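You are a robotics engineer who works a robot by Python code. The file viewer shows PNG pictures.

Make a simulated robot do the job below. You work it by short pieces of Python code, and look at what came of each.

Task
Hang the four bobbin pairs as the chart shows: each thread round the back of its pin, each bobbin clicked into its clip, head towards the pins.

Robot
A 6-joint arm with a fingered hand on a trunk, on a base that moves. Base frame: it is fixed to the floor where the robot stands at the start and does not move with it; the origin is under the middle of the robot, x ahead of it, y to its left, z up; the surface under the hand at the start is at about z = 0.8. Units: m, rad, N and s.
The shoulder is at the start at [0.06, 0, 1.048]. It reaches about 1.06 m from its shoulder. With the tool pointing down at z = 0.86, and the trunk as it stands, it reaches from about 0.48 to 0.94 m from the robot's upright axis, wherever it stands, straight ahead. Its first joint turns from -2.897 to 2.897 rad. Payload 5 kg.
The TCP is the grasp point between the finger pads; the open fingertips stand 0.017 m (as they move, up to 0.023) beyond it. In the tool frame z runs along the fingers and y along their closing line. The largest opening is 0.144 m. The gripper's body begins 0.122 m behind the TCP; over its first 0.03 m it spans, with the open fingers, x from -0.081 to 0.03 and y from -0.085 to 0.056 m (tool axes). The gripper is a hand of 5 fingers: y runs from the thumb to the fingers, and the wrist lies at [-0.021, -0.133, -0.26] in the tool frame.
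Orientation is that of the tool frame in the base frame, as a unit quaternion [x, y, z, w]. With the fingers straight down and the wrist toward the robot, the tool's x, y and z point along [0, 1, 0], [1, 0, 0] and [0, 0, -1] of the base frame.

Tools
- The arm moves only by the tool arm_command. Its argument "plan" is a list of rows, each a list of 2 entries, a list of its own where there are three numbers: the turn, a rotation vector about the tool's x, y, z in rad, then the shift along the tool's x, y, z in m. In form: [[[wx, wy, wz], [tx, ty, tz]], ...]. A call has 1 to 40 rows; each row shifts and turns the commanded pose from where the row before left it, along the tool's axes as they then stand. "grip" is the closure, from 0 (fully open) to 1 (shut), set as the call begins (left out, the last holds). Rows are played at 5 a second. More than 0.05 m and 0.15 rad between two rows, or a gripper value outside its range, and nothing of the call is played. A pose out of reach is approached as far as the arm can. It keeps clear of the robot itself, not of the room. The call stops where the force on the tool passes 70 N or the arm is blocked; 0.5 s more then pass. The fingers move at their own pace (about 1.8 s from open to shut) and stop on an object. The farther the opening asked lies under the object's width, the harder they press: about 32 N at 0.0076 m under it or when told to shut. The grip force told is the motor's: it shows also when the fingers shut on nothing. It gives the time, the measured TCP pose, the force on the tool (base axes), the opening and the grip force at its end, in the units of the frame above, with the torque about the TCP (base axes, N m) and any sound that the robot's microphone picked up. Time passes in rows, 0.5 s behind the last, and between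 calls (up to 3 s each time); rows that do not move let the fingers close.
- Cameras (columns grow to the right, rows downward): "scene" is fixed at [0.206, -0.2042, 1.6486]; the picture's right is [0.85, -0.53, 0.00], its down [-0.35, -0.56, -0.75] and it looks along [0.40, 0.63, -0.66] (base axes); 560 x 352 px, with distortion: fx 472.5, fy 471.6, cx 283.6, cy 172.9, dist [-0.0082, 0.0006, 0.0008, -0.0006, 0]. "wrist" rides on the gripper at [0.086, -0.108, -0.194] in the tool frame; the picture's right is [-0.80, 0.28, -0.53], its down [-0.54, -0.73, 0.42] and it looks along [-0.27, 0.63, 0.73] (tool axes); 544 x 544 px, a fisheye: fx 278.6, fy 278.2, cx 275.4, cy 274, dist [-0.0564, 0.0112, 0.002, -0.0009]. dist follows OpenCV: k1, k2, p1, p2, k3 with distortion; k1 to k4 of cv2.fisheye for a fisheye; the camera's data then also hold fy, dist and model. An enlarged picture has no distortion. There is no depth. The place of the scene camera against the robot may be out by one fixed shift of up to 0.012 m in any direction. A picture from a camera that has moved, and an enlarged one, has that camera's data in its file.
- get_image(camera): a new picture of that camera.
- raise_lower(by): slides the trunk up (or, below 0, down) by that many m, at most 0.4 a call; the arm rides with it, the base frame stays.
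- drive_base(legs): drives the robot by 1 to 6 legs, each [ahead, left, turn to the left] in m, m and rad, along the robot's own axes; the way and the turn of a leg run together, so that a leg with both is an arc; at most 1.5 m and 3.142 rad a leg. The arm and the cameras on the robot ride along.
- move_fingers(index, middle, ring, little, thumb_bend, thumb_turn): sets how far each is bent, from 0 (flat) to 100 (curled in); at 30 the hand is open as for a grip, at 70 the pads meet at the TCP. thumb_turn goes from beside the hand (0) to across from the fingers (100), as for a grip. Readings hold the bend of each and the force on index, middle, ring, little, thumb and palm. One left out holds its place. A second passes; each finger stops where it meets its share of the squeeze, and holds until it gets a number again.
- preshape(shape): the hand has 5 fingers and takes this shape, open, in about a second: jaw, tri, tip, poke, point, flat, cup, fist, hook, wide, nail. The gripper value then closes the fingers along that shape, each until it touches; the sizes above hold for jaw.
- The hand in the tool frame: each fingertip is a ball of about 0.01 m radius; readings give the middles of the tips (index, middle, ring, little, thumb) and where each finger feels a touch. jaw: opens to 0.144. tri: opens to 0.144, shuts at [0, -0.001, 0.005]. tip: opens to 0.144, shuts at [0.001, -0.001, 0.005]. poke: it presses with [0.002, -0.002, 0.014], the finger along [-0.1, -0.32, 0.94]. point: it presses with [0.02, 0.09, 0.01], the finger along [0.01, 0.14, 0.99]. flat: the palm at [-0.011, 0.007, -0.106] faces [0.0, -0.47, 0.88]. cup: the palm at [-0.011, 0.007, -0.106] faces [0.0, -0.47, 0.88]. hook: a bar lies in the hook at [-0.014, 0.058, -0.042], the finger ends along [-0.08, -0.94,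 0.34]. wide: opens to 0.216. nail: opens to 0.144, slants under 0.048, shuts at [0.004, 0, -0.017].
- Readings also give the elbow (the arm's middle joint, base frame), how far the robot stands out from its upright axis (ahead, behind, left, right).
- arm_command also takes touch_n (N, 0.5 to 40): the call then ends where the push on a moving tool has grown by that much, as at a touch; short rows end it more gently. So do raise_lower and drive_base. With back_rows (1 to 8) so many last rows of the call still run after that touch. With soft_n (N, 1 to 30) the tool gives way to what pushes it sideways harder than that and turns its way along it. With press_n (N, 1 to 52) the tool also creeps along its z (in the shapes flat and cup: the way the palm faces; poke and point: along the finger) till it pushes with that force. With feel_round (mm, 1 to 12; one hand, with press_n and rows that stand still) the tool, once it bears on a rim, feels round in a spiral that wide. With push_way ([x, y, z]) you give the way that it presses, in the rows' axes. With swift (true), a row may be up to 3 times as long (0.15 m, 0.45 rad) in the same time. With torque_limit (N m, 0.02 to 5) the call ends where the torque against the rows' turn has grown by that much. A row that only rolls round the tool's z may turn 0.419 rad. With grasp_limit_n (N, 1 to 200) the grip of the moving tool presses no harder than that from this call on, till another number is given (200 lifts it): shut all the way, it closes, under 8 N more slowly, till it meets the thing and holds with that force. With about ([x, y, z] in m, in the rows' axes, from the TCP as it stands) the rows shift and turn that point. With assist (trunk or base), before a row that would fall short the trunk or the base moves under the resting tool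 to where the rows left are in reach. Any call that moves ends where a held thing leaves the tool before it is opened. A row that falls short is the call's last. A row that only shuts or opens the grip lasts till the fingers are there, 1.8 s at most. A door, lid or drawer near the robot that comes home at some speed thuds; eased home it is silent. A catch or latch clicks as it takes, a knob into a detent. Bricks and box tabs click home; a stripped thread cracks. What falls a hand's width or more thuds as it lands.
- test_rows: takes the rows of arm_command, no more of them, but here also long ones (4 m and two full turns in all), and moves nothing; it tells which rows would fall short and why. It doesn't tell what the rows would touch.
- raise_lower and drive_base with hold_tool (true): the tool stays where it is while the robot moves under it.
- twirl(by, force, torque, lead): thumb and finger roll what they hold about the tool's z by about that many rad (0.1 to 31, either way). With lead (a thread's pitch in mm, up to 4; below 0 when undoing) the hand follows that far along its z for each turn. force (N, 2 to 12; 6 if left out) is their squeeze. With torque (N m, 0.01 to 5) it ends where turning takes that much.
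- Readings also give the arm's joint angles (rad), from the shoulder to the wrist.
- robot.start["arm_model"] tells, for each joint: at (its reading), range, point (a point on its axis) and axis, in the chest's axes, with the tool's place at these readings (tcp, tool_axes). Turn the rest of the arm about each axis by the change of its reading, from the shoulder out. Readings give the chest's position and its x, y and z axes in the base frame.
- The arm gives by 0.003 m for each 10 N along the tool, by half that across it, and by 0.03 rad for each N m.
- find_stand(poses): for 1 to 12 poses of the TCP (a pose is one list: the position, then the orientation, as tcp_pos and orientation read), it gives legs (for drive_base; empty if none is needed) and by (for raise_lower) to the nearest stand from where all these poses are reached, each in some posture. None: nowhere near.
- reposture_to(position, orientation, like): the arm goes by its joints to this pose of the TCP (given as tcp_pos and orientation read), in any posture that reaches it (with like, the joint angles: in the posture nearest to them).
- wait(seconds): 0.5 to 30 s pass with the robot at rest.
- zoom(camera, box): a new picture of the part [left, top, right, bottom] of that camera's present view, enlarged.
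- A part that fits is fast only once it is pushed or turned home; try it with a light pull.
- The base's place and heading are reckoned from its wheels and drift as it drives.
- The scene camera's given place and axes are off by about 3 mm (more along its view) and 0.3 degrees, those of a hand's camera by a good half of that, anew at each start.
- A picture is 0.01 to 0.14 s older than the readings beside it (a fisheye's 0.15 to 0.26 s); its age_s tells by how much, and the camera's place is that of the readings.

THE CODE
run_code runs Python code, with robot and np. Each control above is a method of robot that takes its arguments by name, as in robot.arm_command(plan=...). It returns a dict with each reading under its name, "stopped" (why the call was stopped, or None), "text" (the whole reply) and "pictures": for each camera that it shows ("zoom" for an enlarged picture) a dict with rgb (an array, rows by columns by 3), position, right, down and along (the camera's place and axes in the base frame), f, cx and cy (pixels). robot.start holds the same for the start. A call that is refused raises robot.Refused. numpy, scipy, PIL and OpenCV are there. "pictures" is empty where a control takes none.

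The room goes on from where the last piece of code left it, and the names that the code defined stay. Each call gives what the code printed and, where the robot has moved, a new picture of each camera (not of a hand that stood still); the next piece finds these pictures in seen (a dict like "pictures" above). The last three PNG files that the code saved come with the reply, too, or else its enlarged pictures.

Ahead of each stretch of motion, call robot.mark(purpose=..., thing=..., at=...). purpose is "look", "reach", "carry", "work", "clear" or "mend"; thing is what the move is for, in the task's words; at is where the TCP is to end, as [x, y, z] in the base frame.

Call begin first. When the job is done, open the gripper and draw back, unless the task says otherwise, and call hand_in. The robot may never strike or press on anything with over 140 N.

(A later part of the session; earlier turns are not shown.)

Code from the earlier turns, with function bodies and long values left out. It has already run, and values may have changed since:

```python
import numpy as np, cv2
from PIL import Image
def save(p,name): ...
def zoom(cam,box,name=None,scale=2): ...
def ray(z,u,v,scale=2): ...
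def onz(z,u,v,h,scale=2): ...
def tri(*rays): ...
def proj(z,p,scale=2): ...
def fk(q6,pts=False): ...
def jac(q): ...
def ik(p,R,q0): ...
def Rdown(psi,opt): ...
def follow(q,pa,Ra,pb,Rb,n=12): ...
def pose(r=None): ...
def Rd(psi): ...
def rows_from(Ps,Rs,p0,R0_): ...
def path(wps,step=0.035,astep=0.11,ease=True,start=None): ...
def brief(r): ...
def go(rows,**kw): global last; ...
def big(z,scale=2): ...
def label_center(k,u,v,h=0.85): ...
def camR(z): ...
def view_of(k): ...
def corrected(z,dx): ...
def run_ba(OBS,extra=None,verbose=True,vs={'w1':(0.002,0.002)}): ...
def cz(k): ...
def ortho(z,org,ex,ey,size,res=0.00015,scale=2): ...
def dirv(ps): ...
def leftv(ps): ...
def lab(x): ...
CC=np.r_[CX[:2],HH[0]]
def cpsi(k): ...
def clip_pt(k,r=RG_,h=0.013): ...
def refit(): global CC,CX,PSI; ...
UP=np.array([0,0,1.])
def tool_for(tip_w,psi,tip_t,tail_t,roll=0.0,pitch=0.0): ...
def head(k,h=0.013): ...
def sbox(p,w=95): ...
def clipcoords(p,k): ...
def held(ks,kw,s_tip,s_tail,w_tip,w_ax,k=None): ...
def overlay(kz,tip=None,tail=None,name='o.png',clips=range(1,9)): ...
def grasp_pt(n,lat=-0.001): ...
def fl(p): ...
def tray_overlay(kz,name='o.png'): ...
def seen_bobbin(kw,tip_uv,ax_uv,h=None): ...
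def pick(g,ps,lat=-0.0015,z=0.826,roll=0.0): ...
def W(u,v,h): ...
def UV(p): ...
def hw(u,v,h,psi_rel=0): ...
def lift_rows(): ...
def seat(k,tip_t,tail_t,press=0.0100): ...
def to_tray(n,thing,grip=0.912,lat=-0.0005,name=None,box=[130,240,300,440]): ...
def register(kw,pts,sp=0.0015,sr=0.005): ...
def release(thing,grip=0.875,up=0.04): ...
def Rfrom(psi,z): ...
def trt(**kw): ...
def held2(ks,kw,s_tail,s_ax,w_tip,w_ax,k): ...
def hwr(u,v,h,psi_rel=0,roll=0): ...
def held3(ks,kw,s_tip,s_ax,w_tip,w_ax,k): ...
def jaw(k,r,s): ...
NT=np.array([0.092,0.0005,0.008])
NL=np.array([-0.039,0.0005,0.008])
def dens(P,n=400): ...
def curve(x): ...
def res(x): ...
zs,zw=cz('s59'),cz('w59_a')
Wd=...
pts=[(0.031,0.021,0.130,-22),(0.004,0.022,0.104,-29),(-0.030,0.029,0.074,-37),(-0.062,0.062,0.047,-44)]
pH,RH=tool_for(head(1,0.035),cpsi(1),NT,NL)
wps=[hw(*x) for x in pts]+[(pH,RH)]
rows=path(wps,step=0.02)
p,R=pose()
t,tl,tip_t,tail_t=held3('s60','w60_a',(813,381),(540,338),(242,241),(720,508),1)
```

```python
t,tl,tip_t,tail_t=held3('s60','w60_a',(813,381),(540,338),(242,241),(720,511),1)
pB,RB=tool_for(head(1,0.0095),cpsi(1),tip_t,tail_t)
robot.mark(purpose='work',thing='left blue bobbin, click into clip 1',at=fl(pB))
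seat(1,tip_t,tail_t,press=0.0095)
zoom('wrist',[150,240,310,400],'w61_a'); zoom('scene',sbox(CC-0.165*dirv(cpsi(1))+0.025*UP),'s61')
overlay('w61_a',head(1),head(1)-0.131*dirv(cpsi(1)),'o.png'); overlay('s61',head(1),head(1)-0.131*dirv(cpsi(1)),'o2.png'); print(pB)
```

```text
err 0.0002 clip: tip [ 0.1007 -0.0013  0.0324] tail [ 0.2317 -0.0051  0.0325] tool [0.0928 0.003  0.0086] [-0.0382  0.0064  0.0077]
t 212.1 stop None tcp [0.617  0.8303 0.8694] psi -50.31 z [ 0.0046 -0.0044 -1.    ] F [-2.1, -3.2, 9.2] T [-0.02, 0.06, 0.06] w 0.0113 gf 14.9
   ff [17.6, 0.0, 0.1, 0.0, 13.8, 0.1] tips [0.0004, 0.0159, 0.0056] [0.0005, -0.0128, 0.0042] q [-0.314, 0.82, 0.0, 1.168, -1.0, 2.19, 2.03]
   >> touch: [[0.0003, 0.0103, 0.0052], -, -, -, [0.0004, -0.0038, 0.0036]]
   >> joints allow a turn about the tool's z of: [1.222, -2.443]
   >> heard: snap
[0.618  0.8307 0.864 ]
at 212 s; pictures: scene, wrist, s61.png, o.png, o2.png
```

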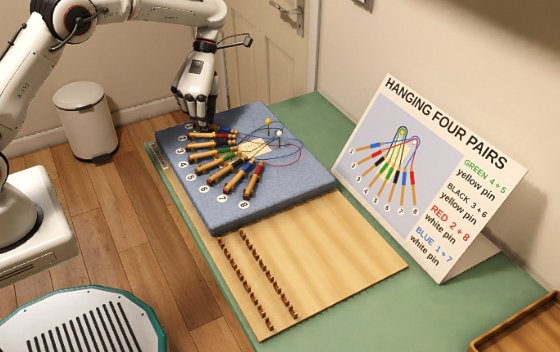

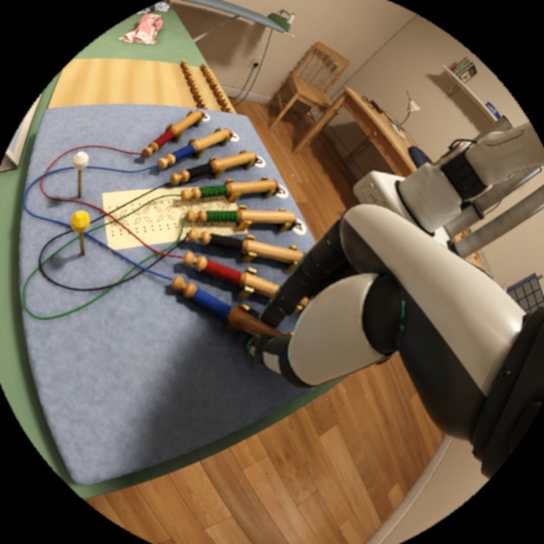

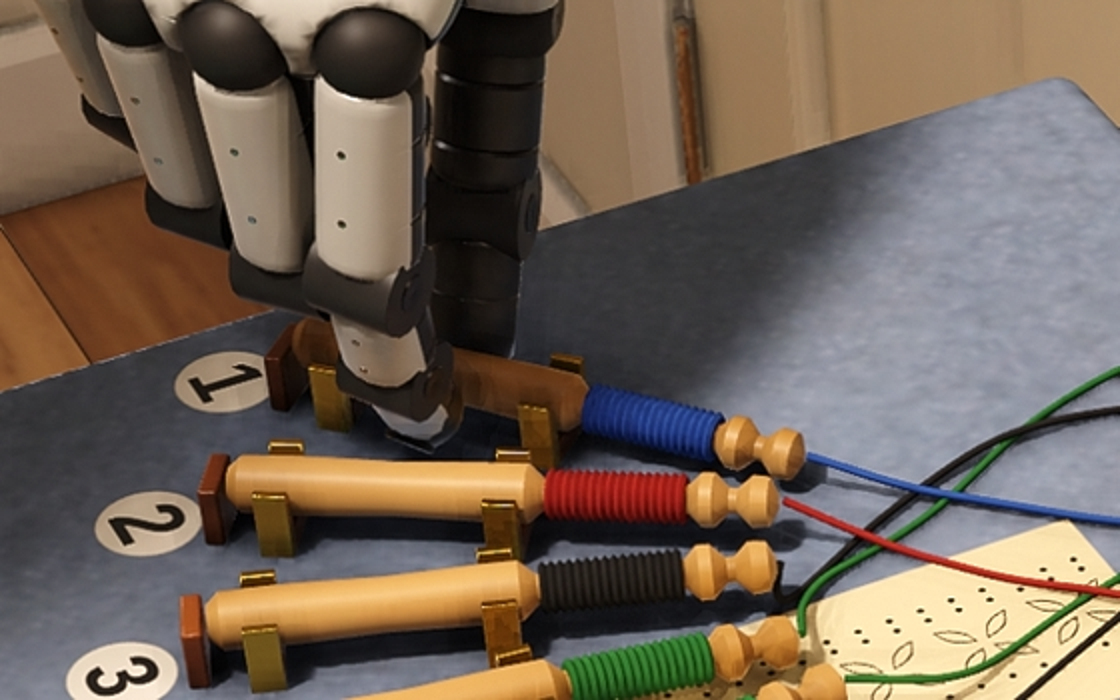

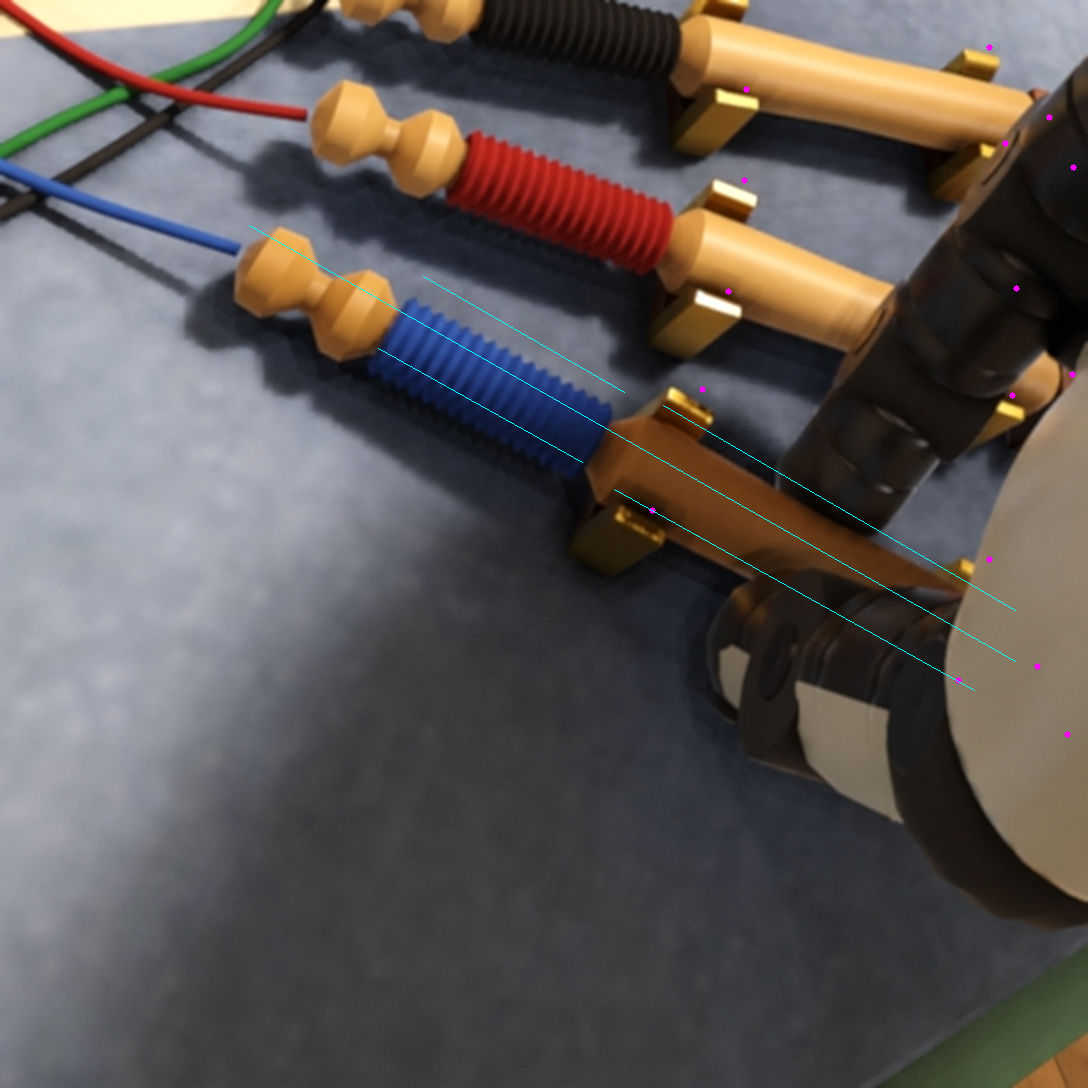

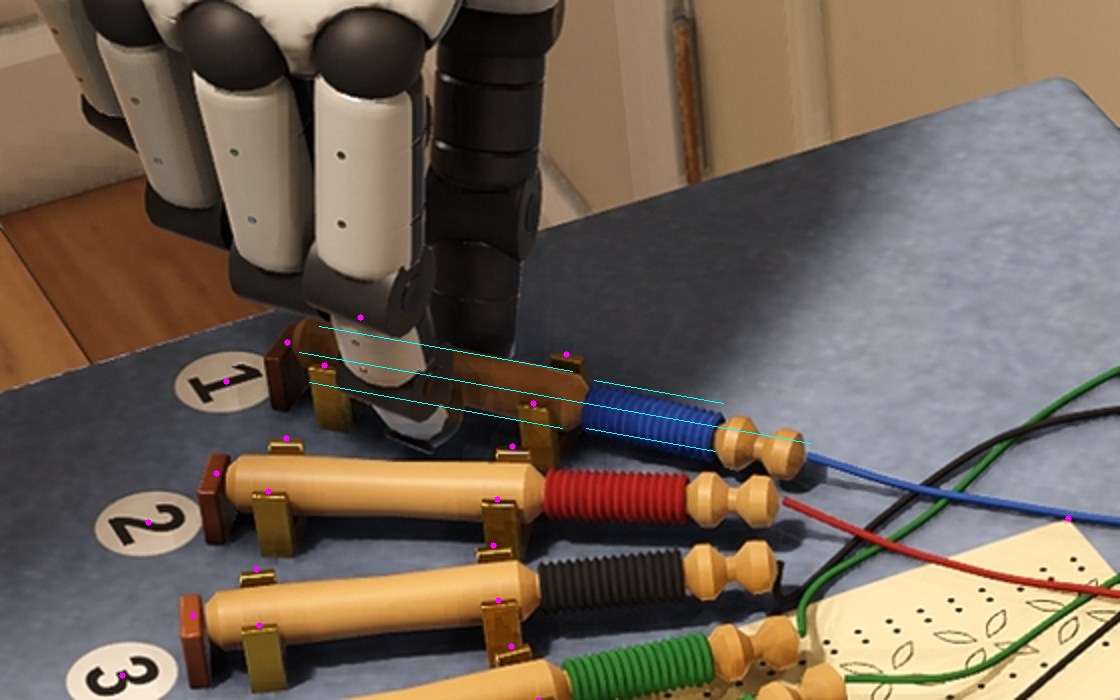

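```python
m=register('w61_a',[(jaw(1,.169,1),(640,524)),(jaw(1,.169,-1),(691,405)),(jaw(2,.169,1),(717,304)),(jaw(2,.169,-1),(735,193)),(jaw(3,.169,1),(737,100)),(jaw(3,.223,-1),(981,58))])
t,tl,tt,tlt=held3('s61','w61_a',(807,457),(500,388),(239,249),(720,508),1)
overlay('w61_a',t,tl,'o.png');overlay('s61',t,tl,'o2.png')
zoom('scene',sbox(CC-0.225*dirv(cpsi(1))+0.015*UP,w=48),'s61c')
```

```text
view corr [ 0.001  -0.0013  0.0007  0.0029  0.0018 -0.0007] res [ 0.3  0.2 -0.1 -0.6  0.4  0.2 -0.2 -0.3 -0.   0.3 -0.2  0.1]
err 0.0002 clip: tip [ 0.1039 -0.0009  0.0093] tail [ 0.2347 -0.0004  0.016 ] tool [0.0923 0.0028 0.0141] [-0.0385  0.0058  0.0066]
at 212 s; pictures: o.png, o2.png, s61c.png
```

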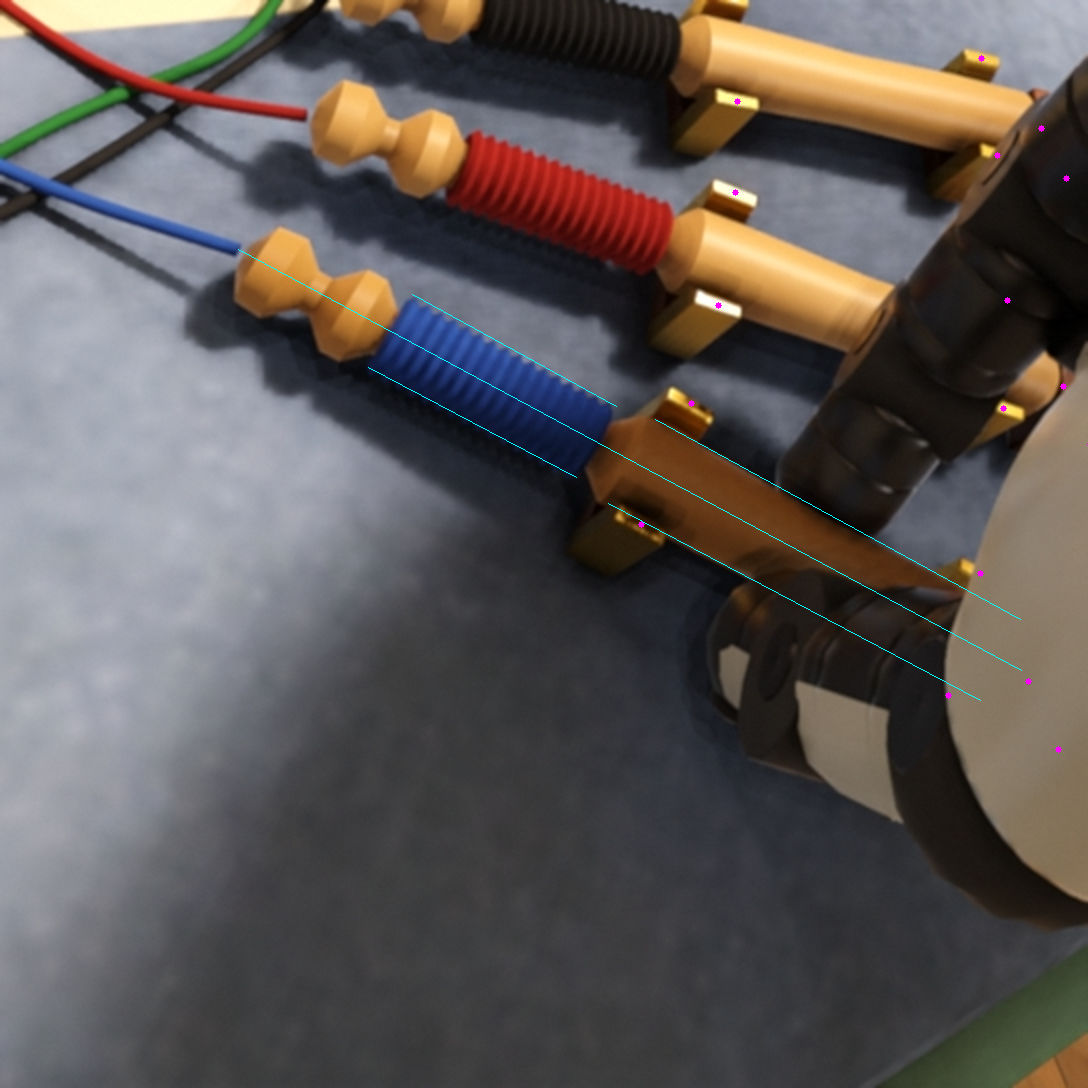

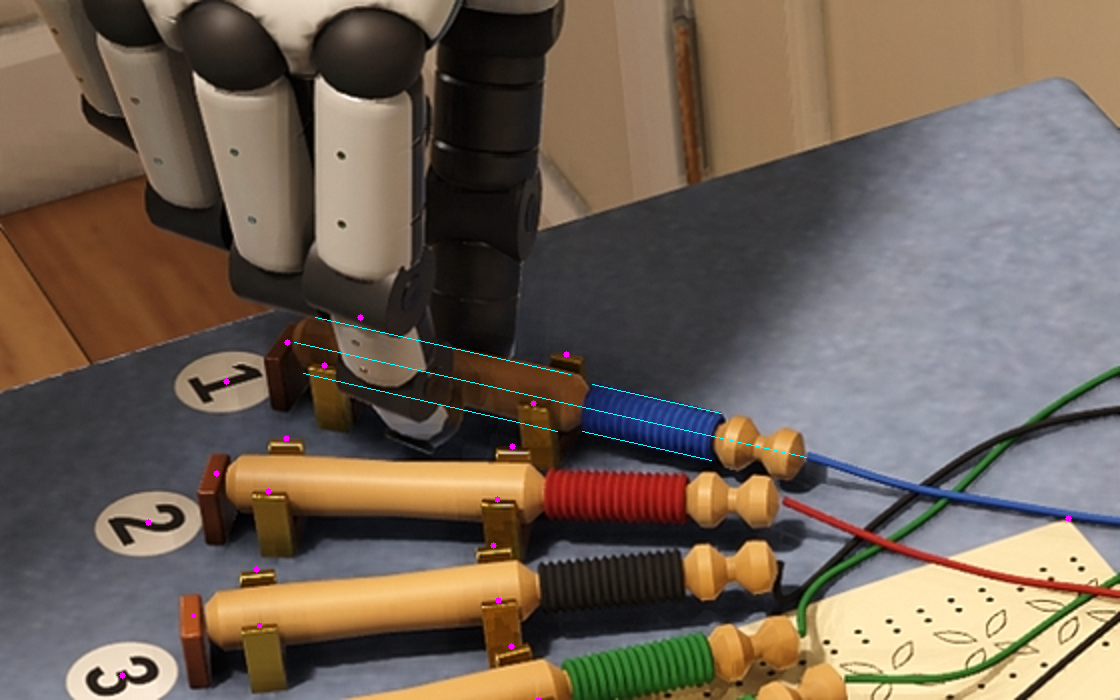

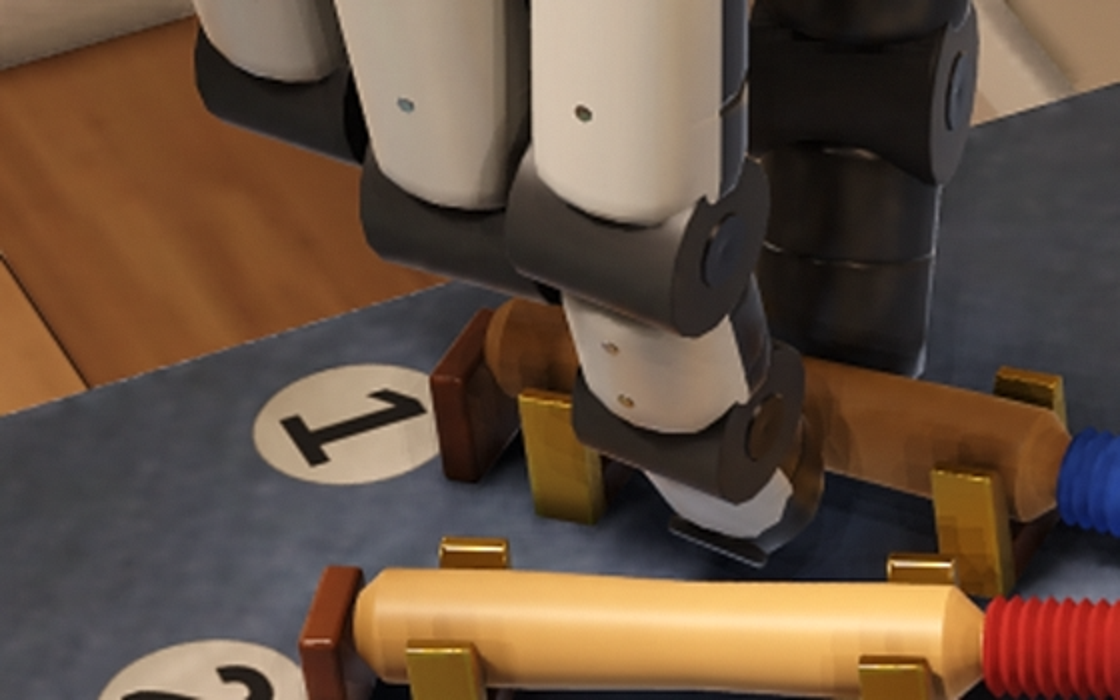

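```python
p,R=pose(); d=0.0009*dirv(cpsi(1))-0.0012*leftv(cpsi(1))
robot.mark(purpose='work',thing='left blue bobbin, press home in clip 1',at=fl(p+d))
Ps=[p+0.5*d,p+d,p+d-0.0007*UP]
go(rows_from(Ps,[R]*3,p,R),touch_n=8)
zoom('wrist',[150,240,310,400],'w62_a'); zoom('scene',sbox(CC-0.165*dirv(cpsi(1))+0.025*UP),'s62')
overlay('s62',head(1),head(1)-0.131*dirv(cpsi(1)),'o2.png')
```

```text
t 212.8 stop None tcp [0.6169 0.8299 0.8693] psi -50.31 z [ 0.0046 -0.0044 -1.    ] F [-0.5, 1.0, 9.7] T [-0.02, 0.03, -0.02] w 0.0113 gf 15.0
   ff [15.1, 0.1, 0.0, 0.0, 15.4, 0.0] tips [0.0004, 0.0159, 0.0056] [0.0005, -0.0128, 0.0042] q [-0.312, 0.817, 0.0, 1.171, -0.997, 2.187, 2.03]
   >> touch: [[0.0011, 0.0094, 0.0055], -, -, -, [0.0014, -0.0046, 0.0036]]
   >> joints allow a turn about the tool's z of: [1.222, -2.443]
at 213 s; pictures: scene, wrist, w62_a.png, s62.png, o2.png
```

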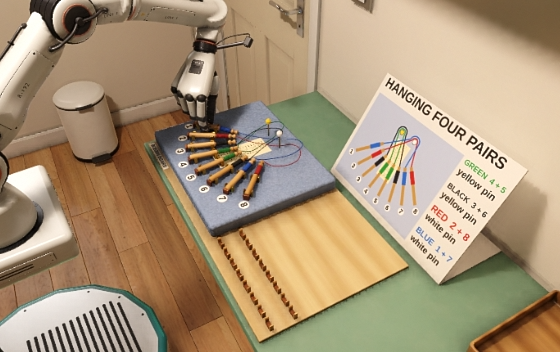

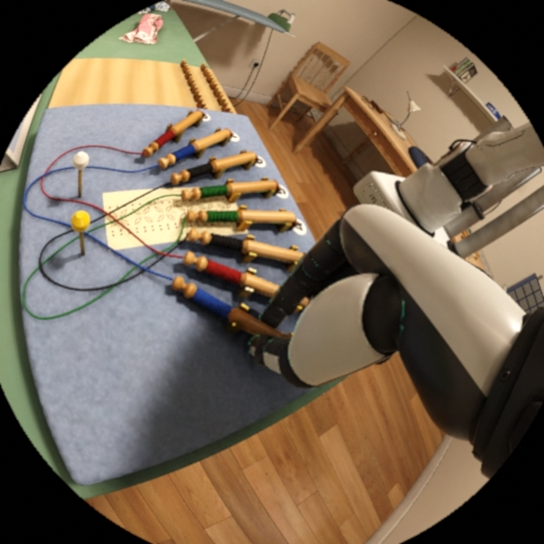

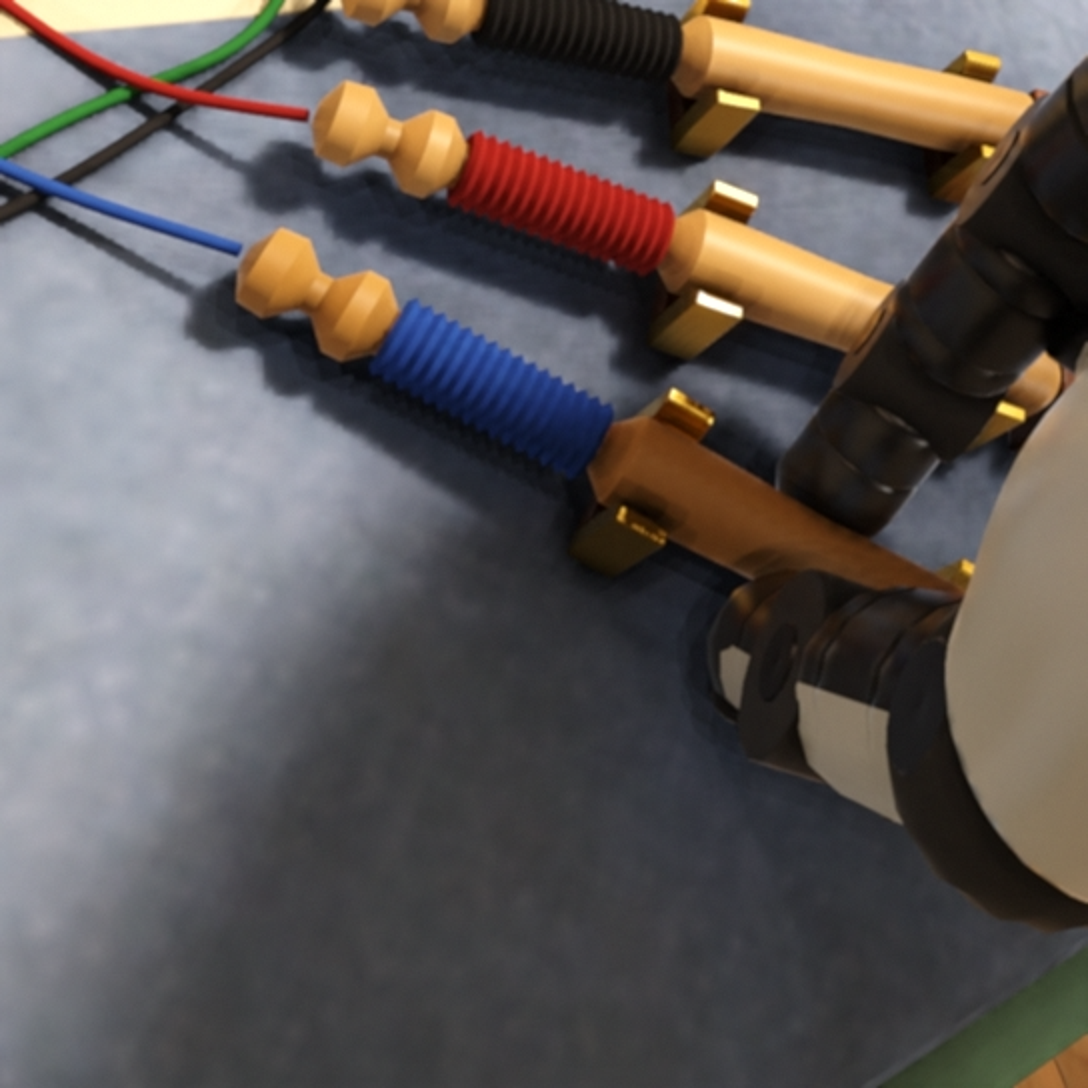

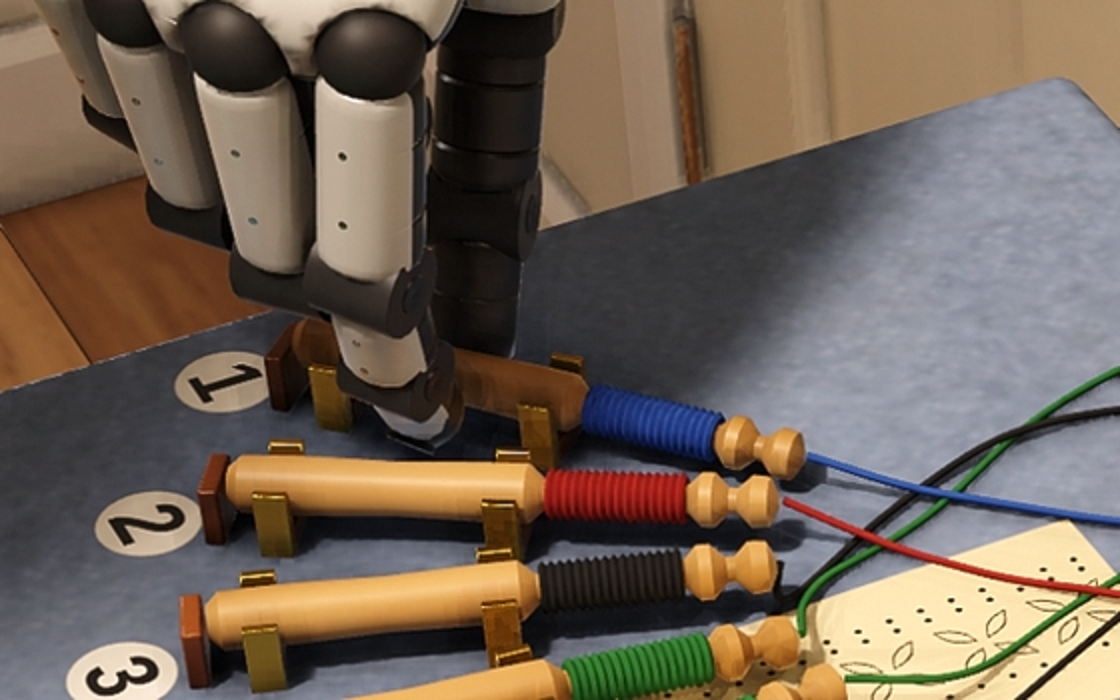

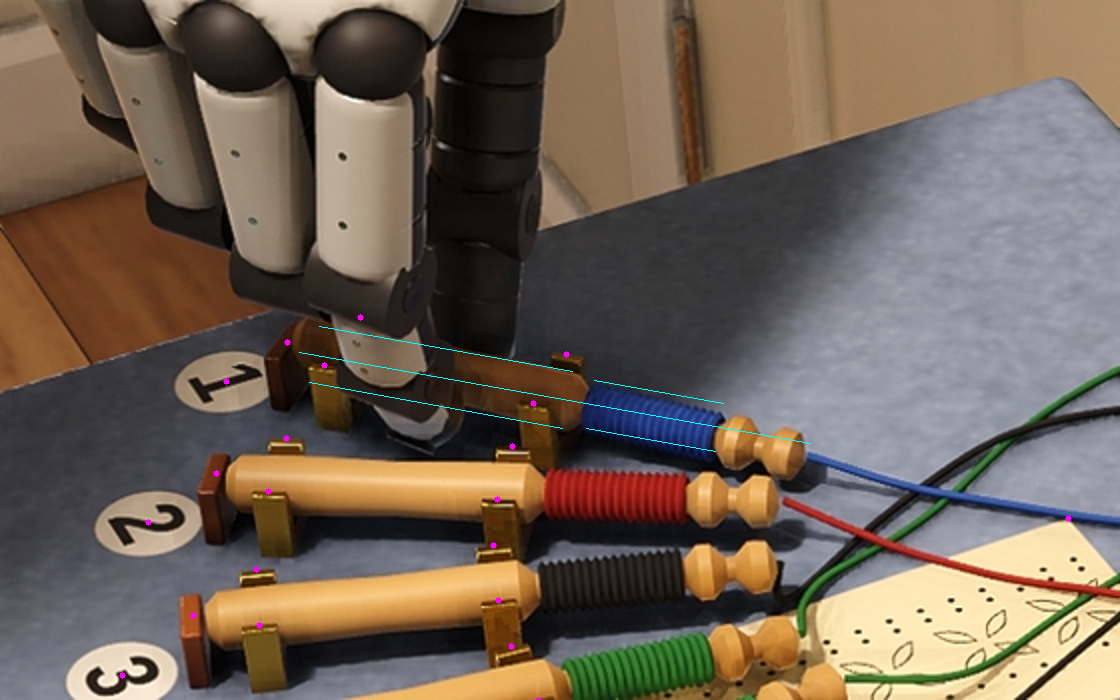

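```python
p,R=pose(); d=0.0008*dirv(cpsi(1))
robot.mark(purpose='mend',thing='left blue bobbin, reseat level in clip 1',at=fl(p+0.009*UP))
Ps=[p+0.004*UP,p+0.008*UP,p+0.012*UP+0.5*d,p+0.015*UP+d]
go(rows_from(Ps,[R]*4,p,R))
zoom('wrist',[150,240,310,400],'w63_a'); zoom('scene',sbox(CC-0.165*dirv(cpsi(1))+0.025*UP),'s63')
overlay('w63_a',name='o.png')
```

```text
t 214.0 stop None tcp [0.6172 0.8278 0.8803] psi -50.31 z [ 0.0046 -0.0044 -1.    ] F [0.7, 0.3, 0.0] T [0.0, -0.01, -0.03] w 0.0113 gf 15.6
   ff [13.6, 0.0, 0.1, 0.1, 13.5, 0.0] tips [0.0025, 0.016, 0.006] [0.0005, -0.0128, 0.0042] q [-0.311, 0.803, 0.0, 1.168, -1.016, 2.215, 2.007]
   >> touch: [[0.0025, 0.0084, 0.0042], -, -, -, [0.0011, -0.0046, 0.0037]]
   >> joints allow a turn about the tool's z of: [1.222, -2.443]
   >> heard: pop
at 214 s; pictures: scene, wrist, w63_a.png, s63.png, o.png
```

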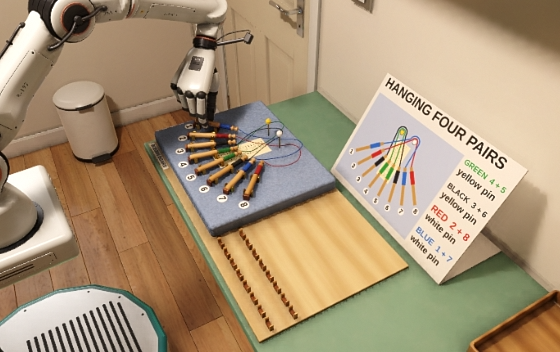

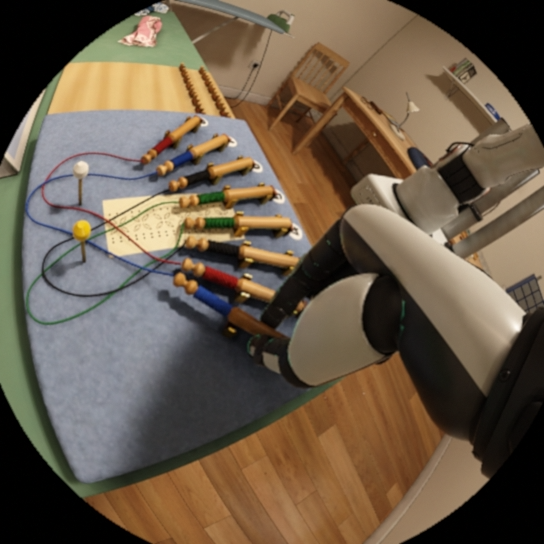

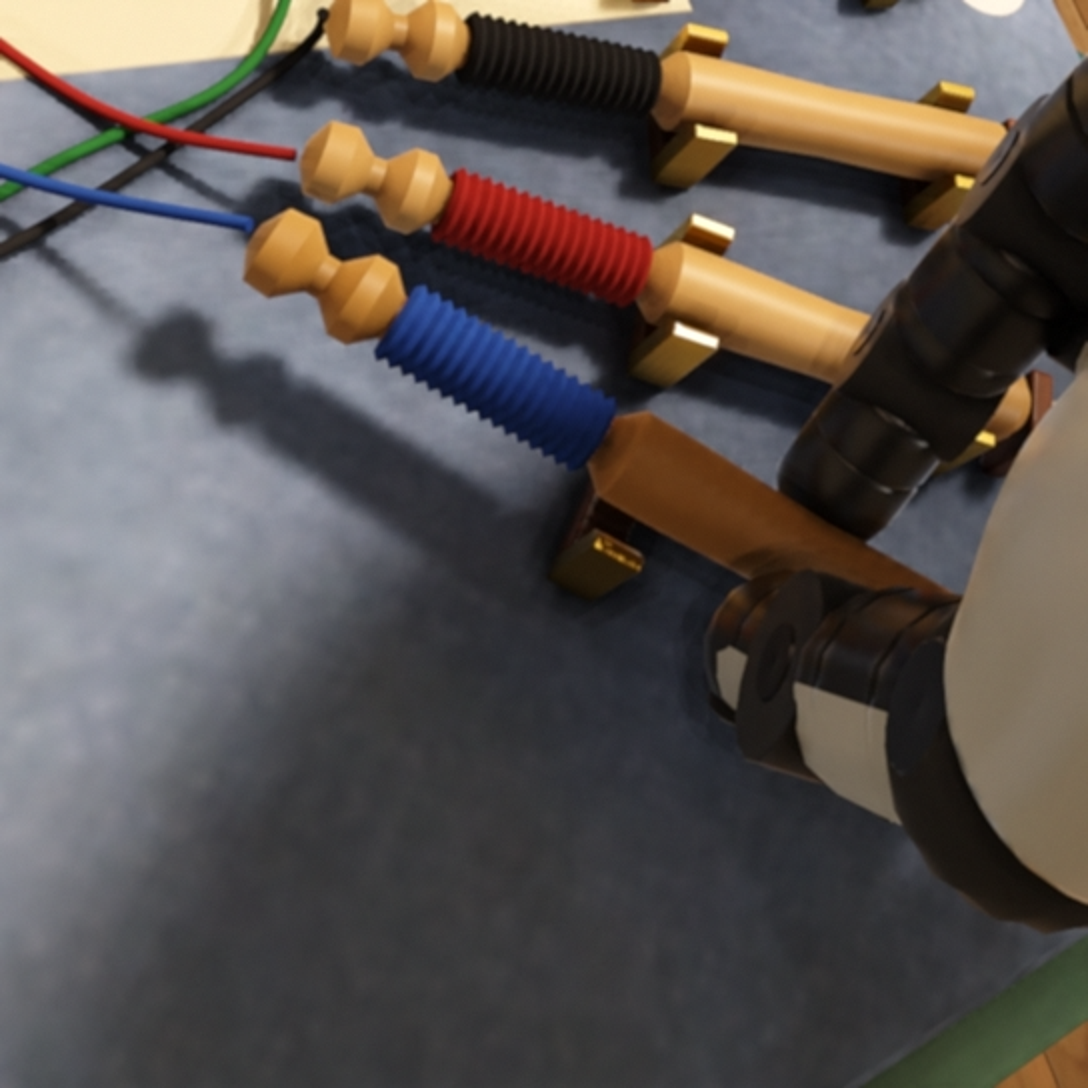

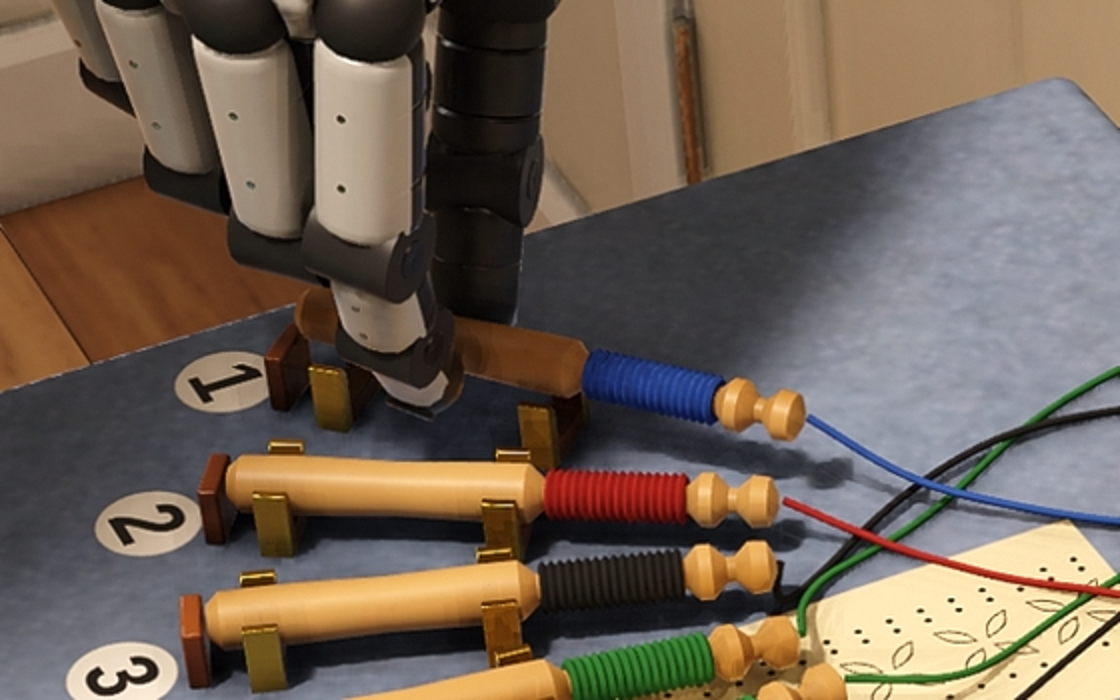

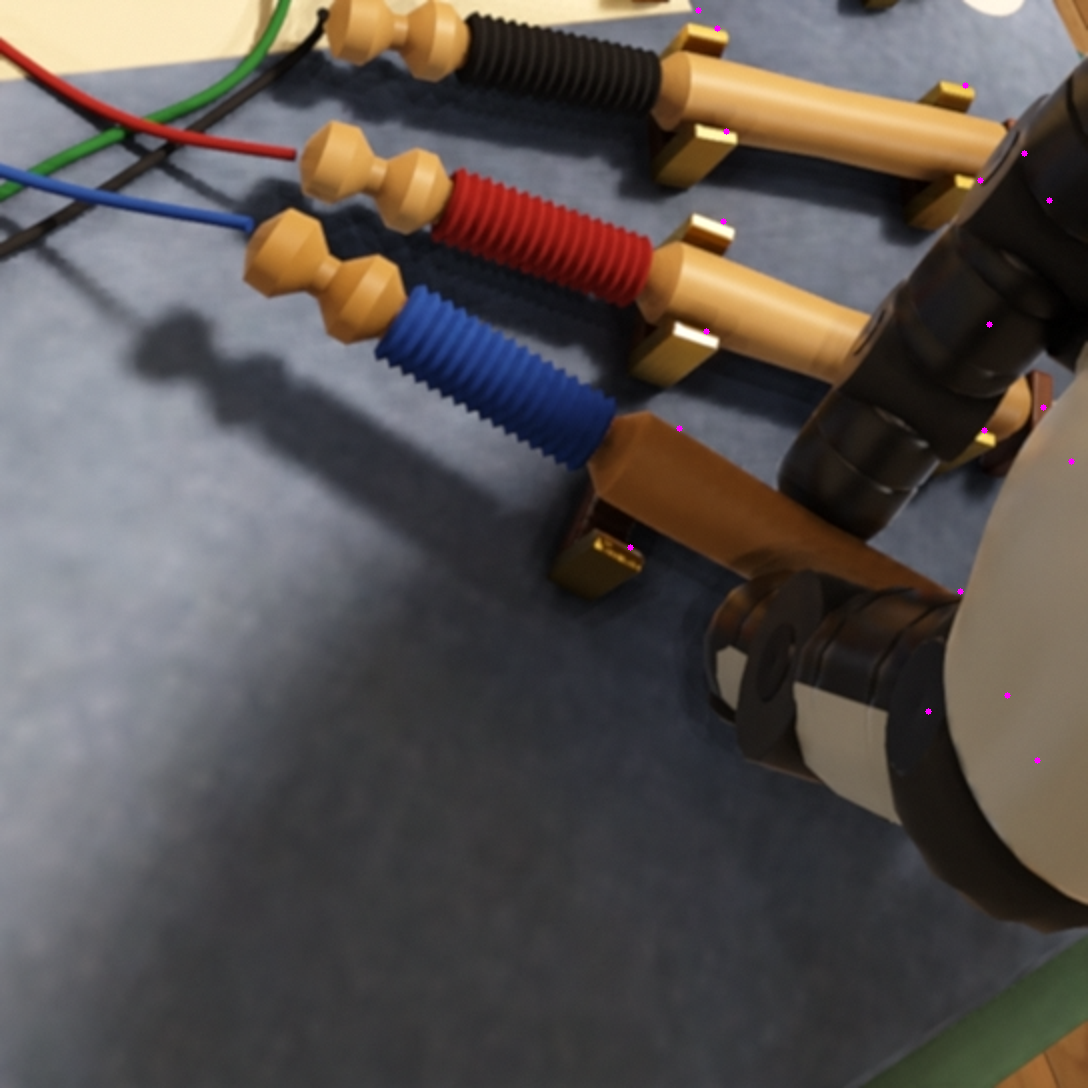

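```python
m=register('w63_a',[(jaw(1,.169,1),(618,552)),(jaw(2,.169,1),(696,336)),(jaw(2,.169,-1),(713,226)),(jaw(3,.169,1),(715,135)),(jaw(3,.169,-1),(706,33)),(jaw(3,.223,-1),(956,90))])
t,tl,tip_t,tail_t=held3('s63','w63_a',(809,419),(520,357),(251,224),(720,508),1)
overlay('w63_a',t,tl,'o.png');overlay('s63',t,tl,'o2.png')
```

```text
view corr [ 0.001  -0.0004  0.0001  0.0016  0.0026  0.    ] res [ 0.2  0.1 -0.2  0.1 -0.2 -0.1  0.2  0.2  0.4 -0.2 -0.2 -0.1]
err 0.0004 clip: tip [ 0.1017 -0.0036  0.0229] tail [0.2326 0.0012 0.0246] tool [0.0925 0.004  0.0115] [-0.0385  0.0026  0.0089]
at 214 s; pictures: o.png, o2.png
```

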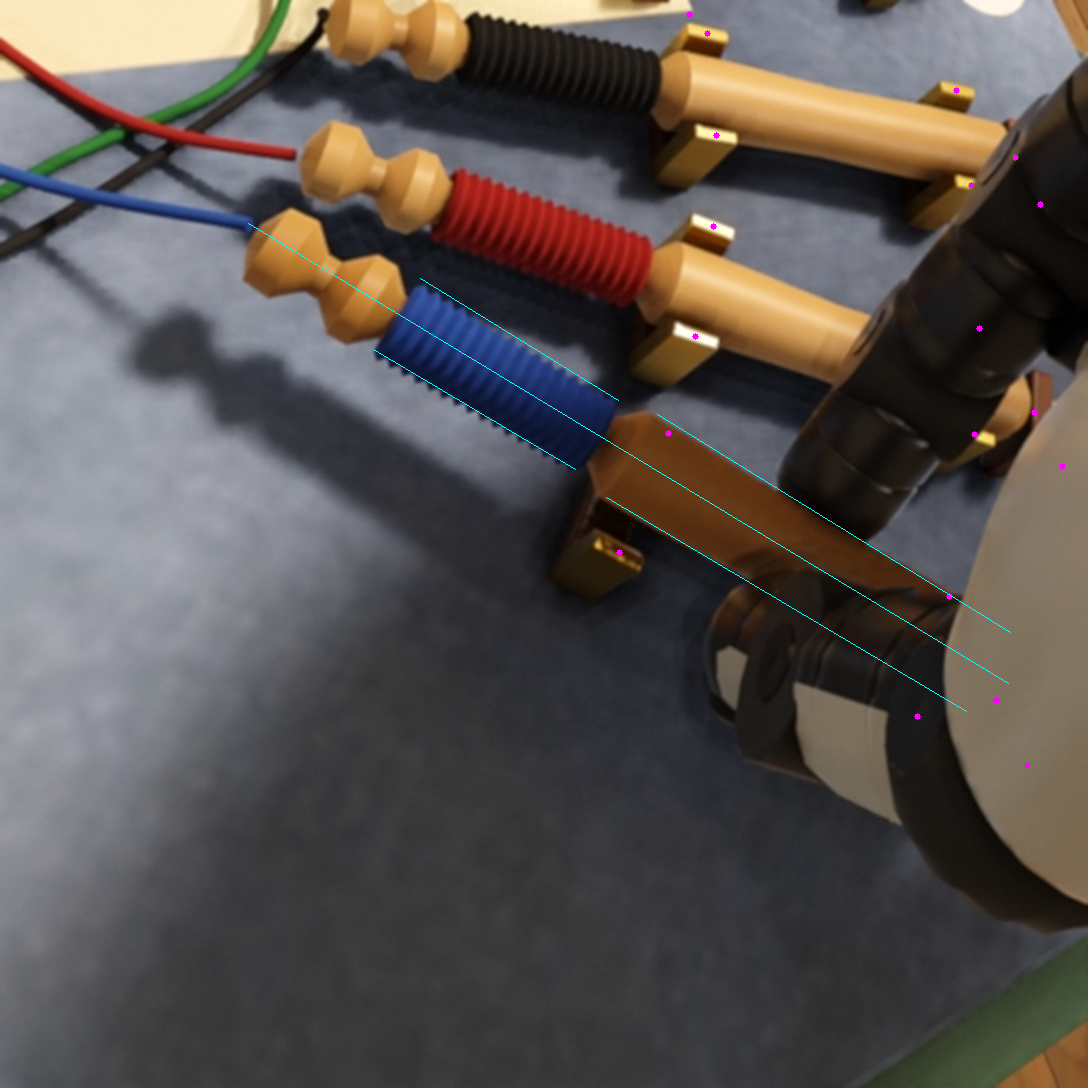

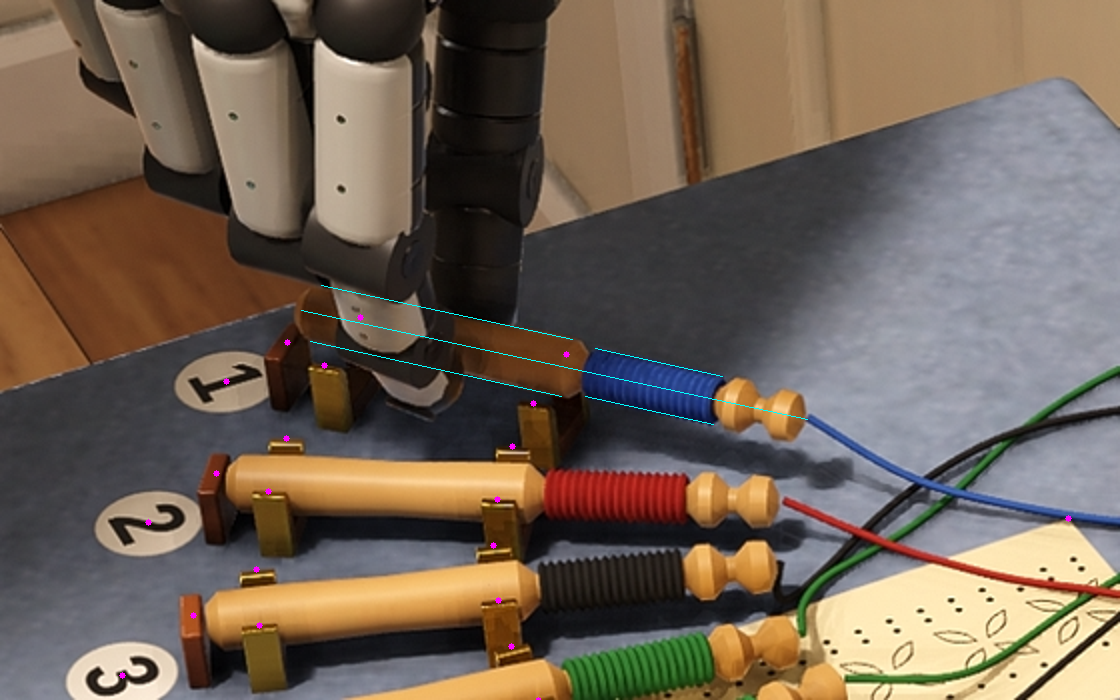

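```python
off=0.0011*dirv(cpsi(1))-0.0004*leftv(cpsi(1))
pA,RA=tool_for(head(1,0.0228)+off,cpsi(1),tip_t,tail_t)
pB,RB=tool_for(head(1,0.009)+off,cpsi(1),tip_t,tail_t)
robot.mark(purpose='work',thing='left blue bobbin, click into clip 1',at=fl(pB))
rows=path([(pA,RA)],step=0.003,astep=0.025,ease=False)+path([(pB,RB)],step=0.0025,ease=False,start=(pA,RA))
go(rows,touch_n=13)
zoom('wrist',[150,240,310,400],'w64_a'); zoom('scene',sbox(CC-0.165*dirv(cpsi(1))+0.025*UP),'s64')
overlay('s64',head(1),head(1)-0.131*dirv(cpsi(1)),'o2.png'); print(pB)
```

```text
t 216.0 stop None tcp [0.6167 0.8276 0.8674] psi -48.52 z [ 0.0125 -0.021  -0.9997] F [-2.1, 0.0, 7.4] T [0.02, 0.01, -0.02] w 0.0092 gf 15.1
   ff [14.8, 0.1, 0.0, 0.0, 13.8, 0.0] tips [0.0021, 0.015, 0.0065] [0.0022, -0.0135, 0.0038] q [-0.323, 0.813, 0.0, 1.187, -1.012, 2.168, 2.033]
   >> touch: [[0.0024, 0.008, 0.0052], -, -, -, [0.0019, -0.006, 0.0051]]
   >> joints allow a turn about the tool's z of: [1.222, -2.269]
   >> heard: snap
[0.6166 0.8281 0.8652]
at 216 s; pictures: scene, wrist, w64_a.png, s64.png, o2.png
```

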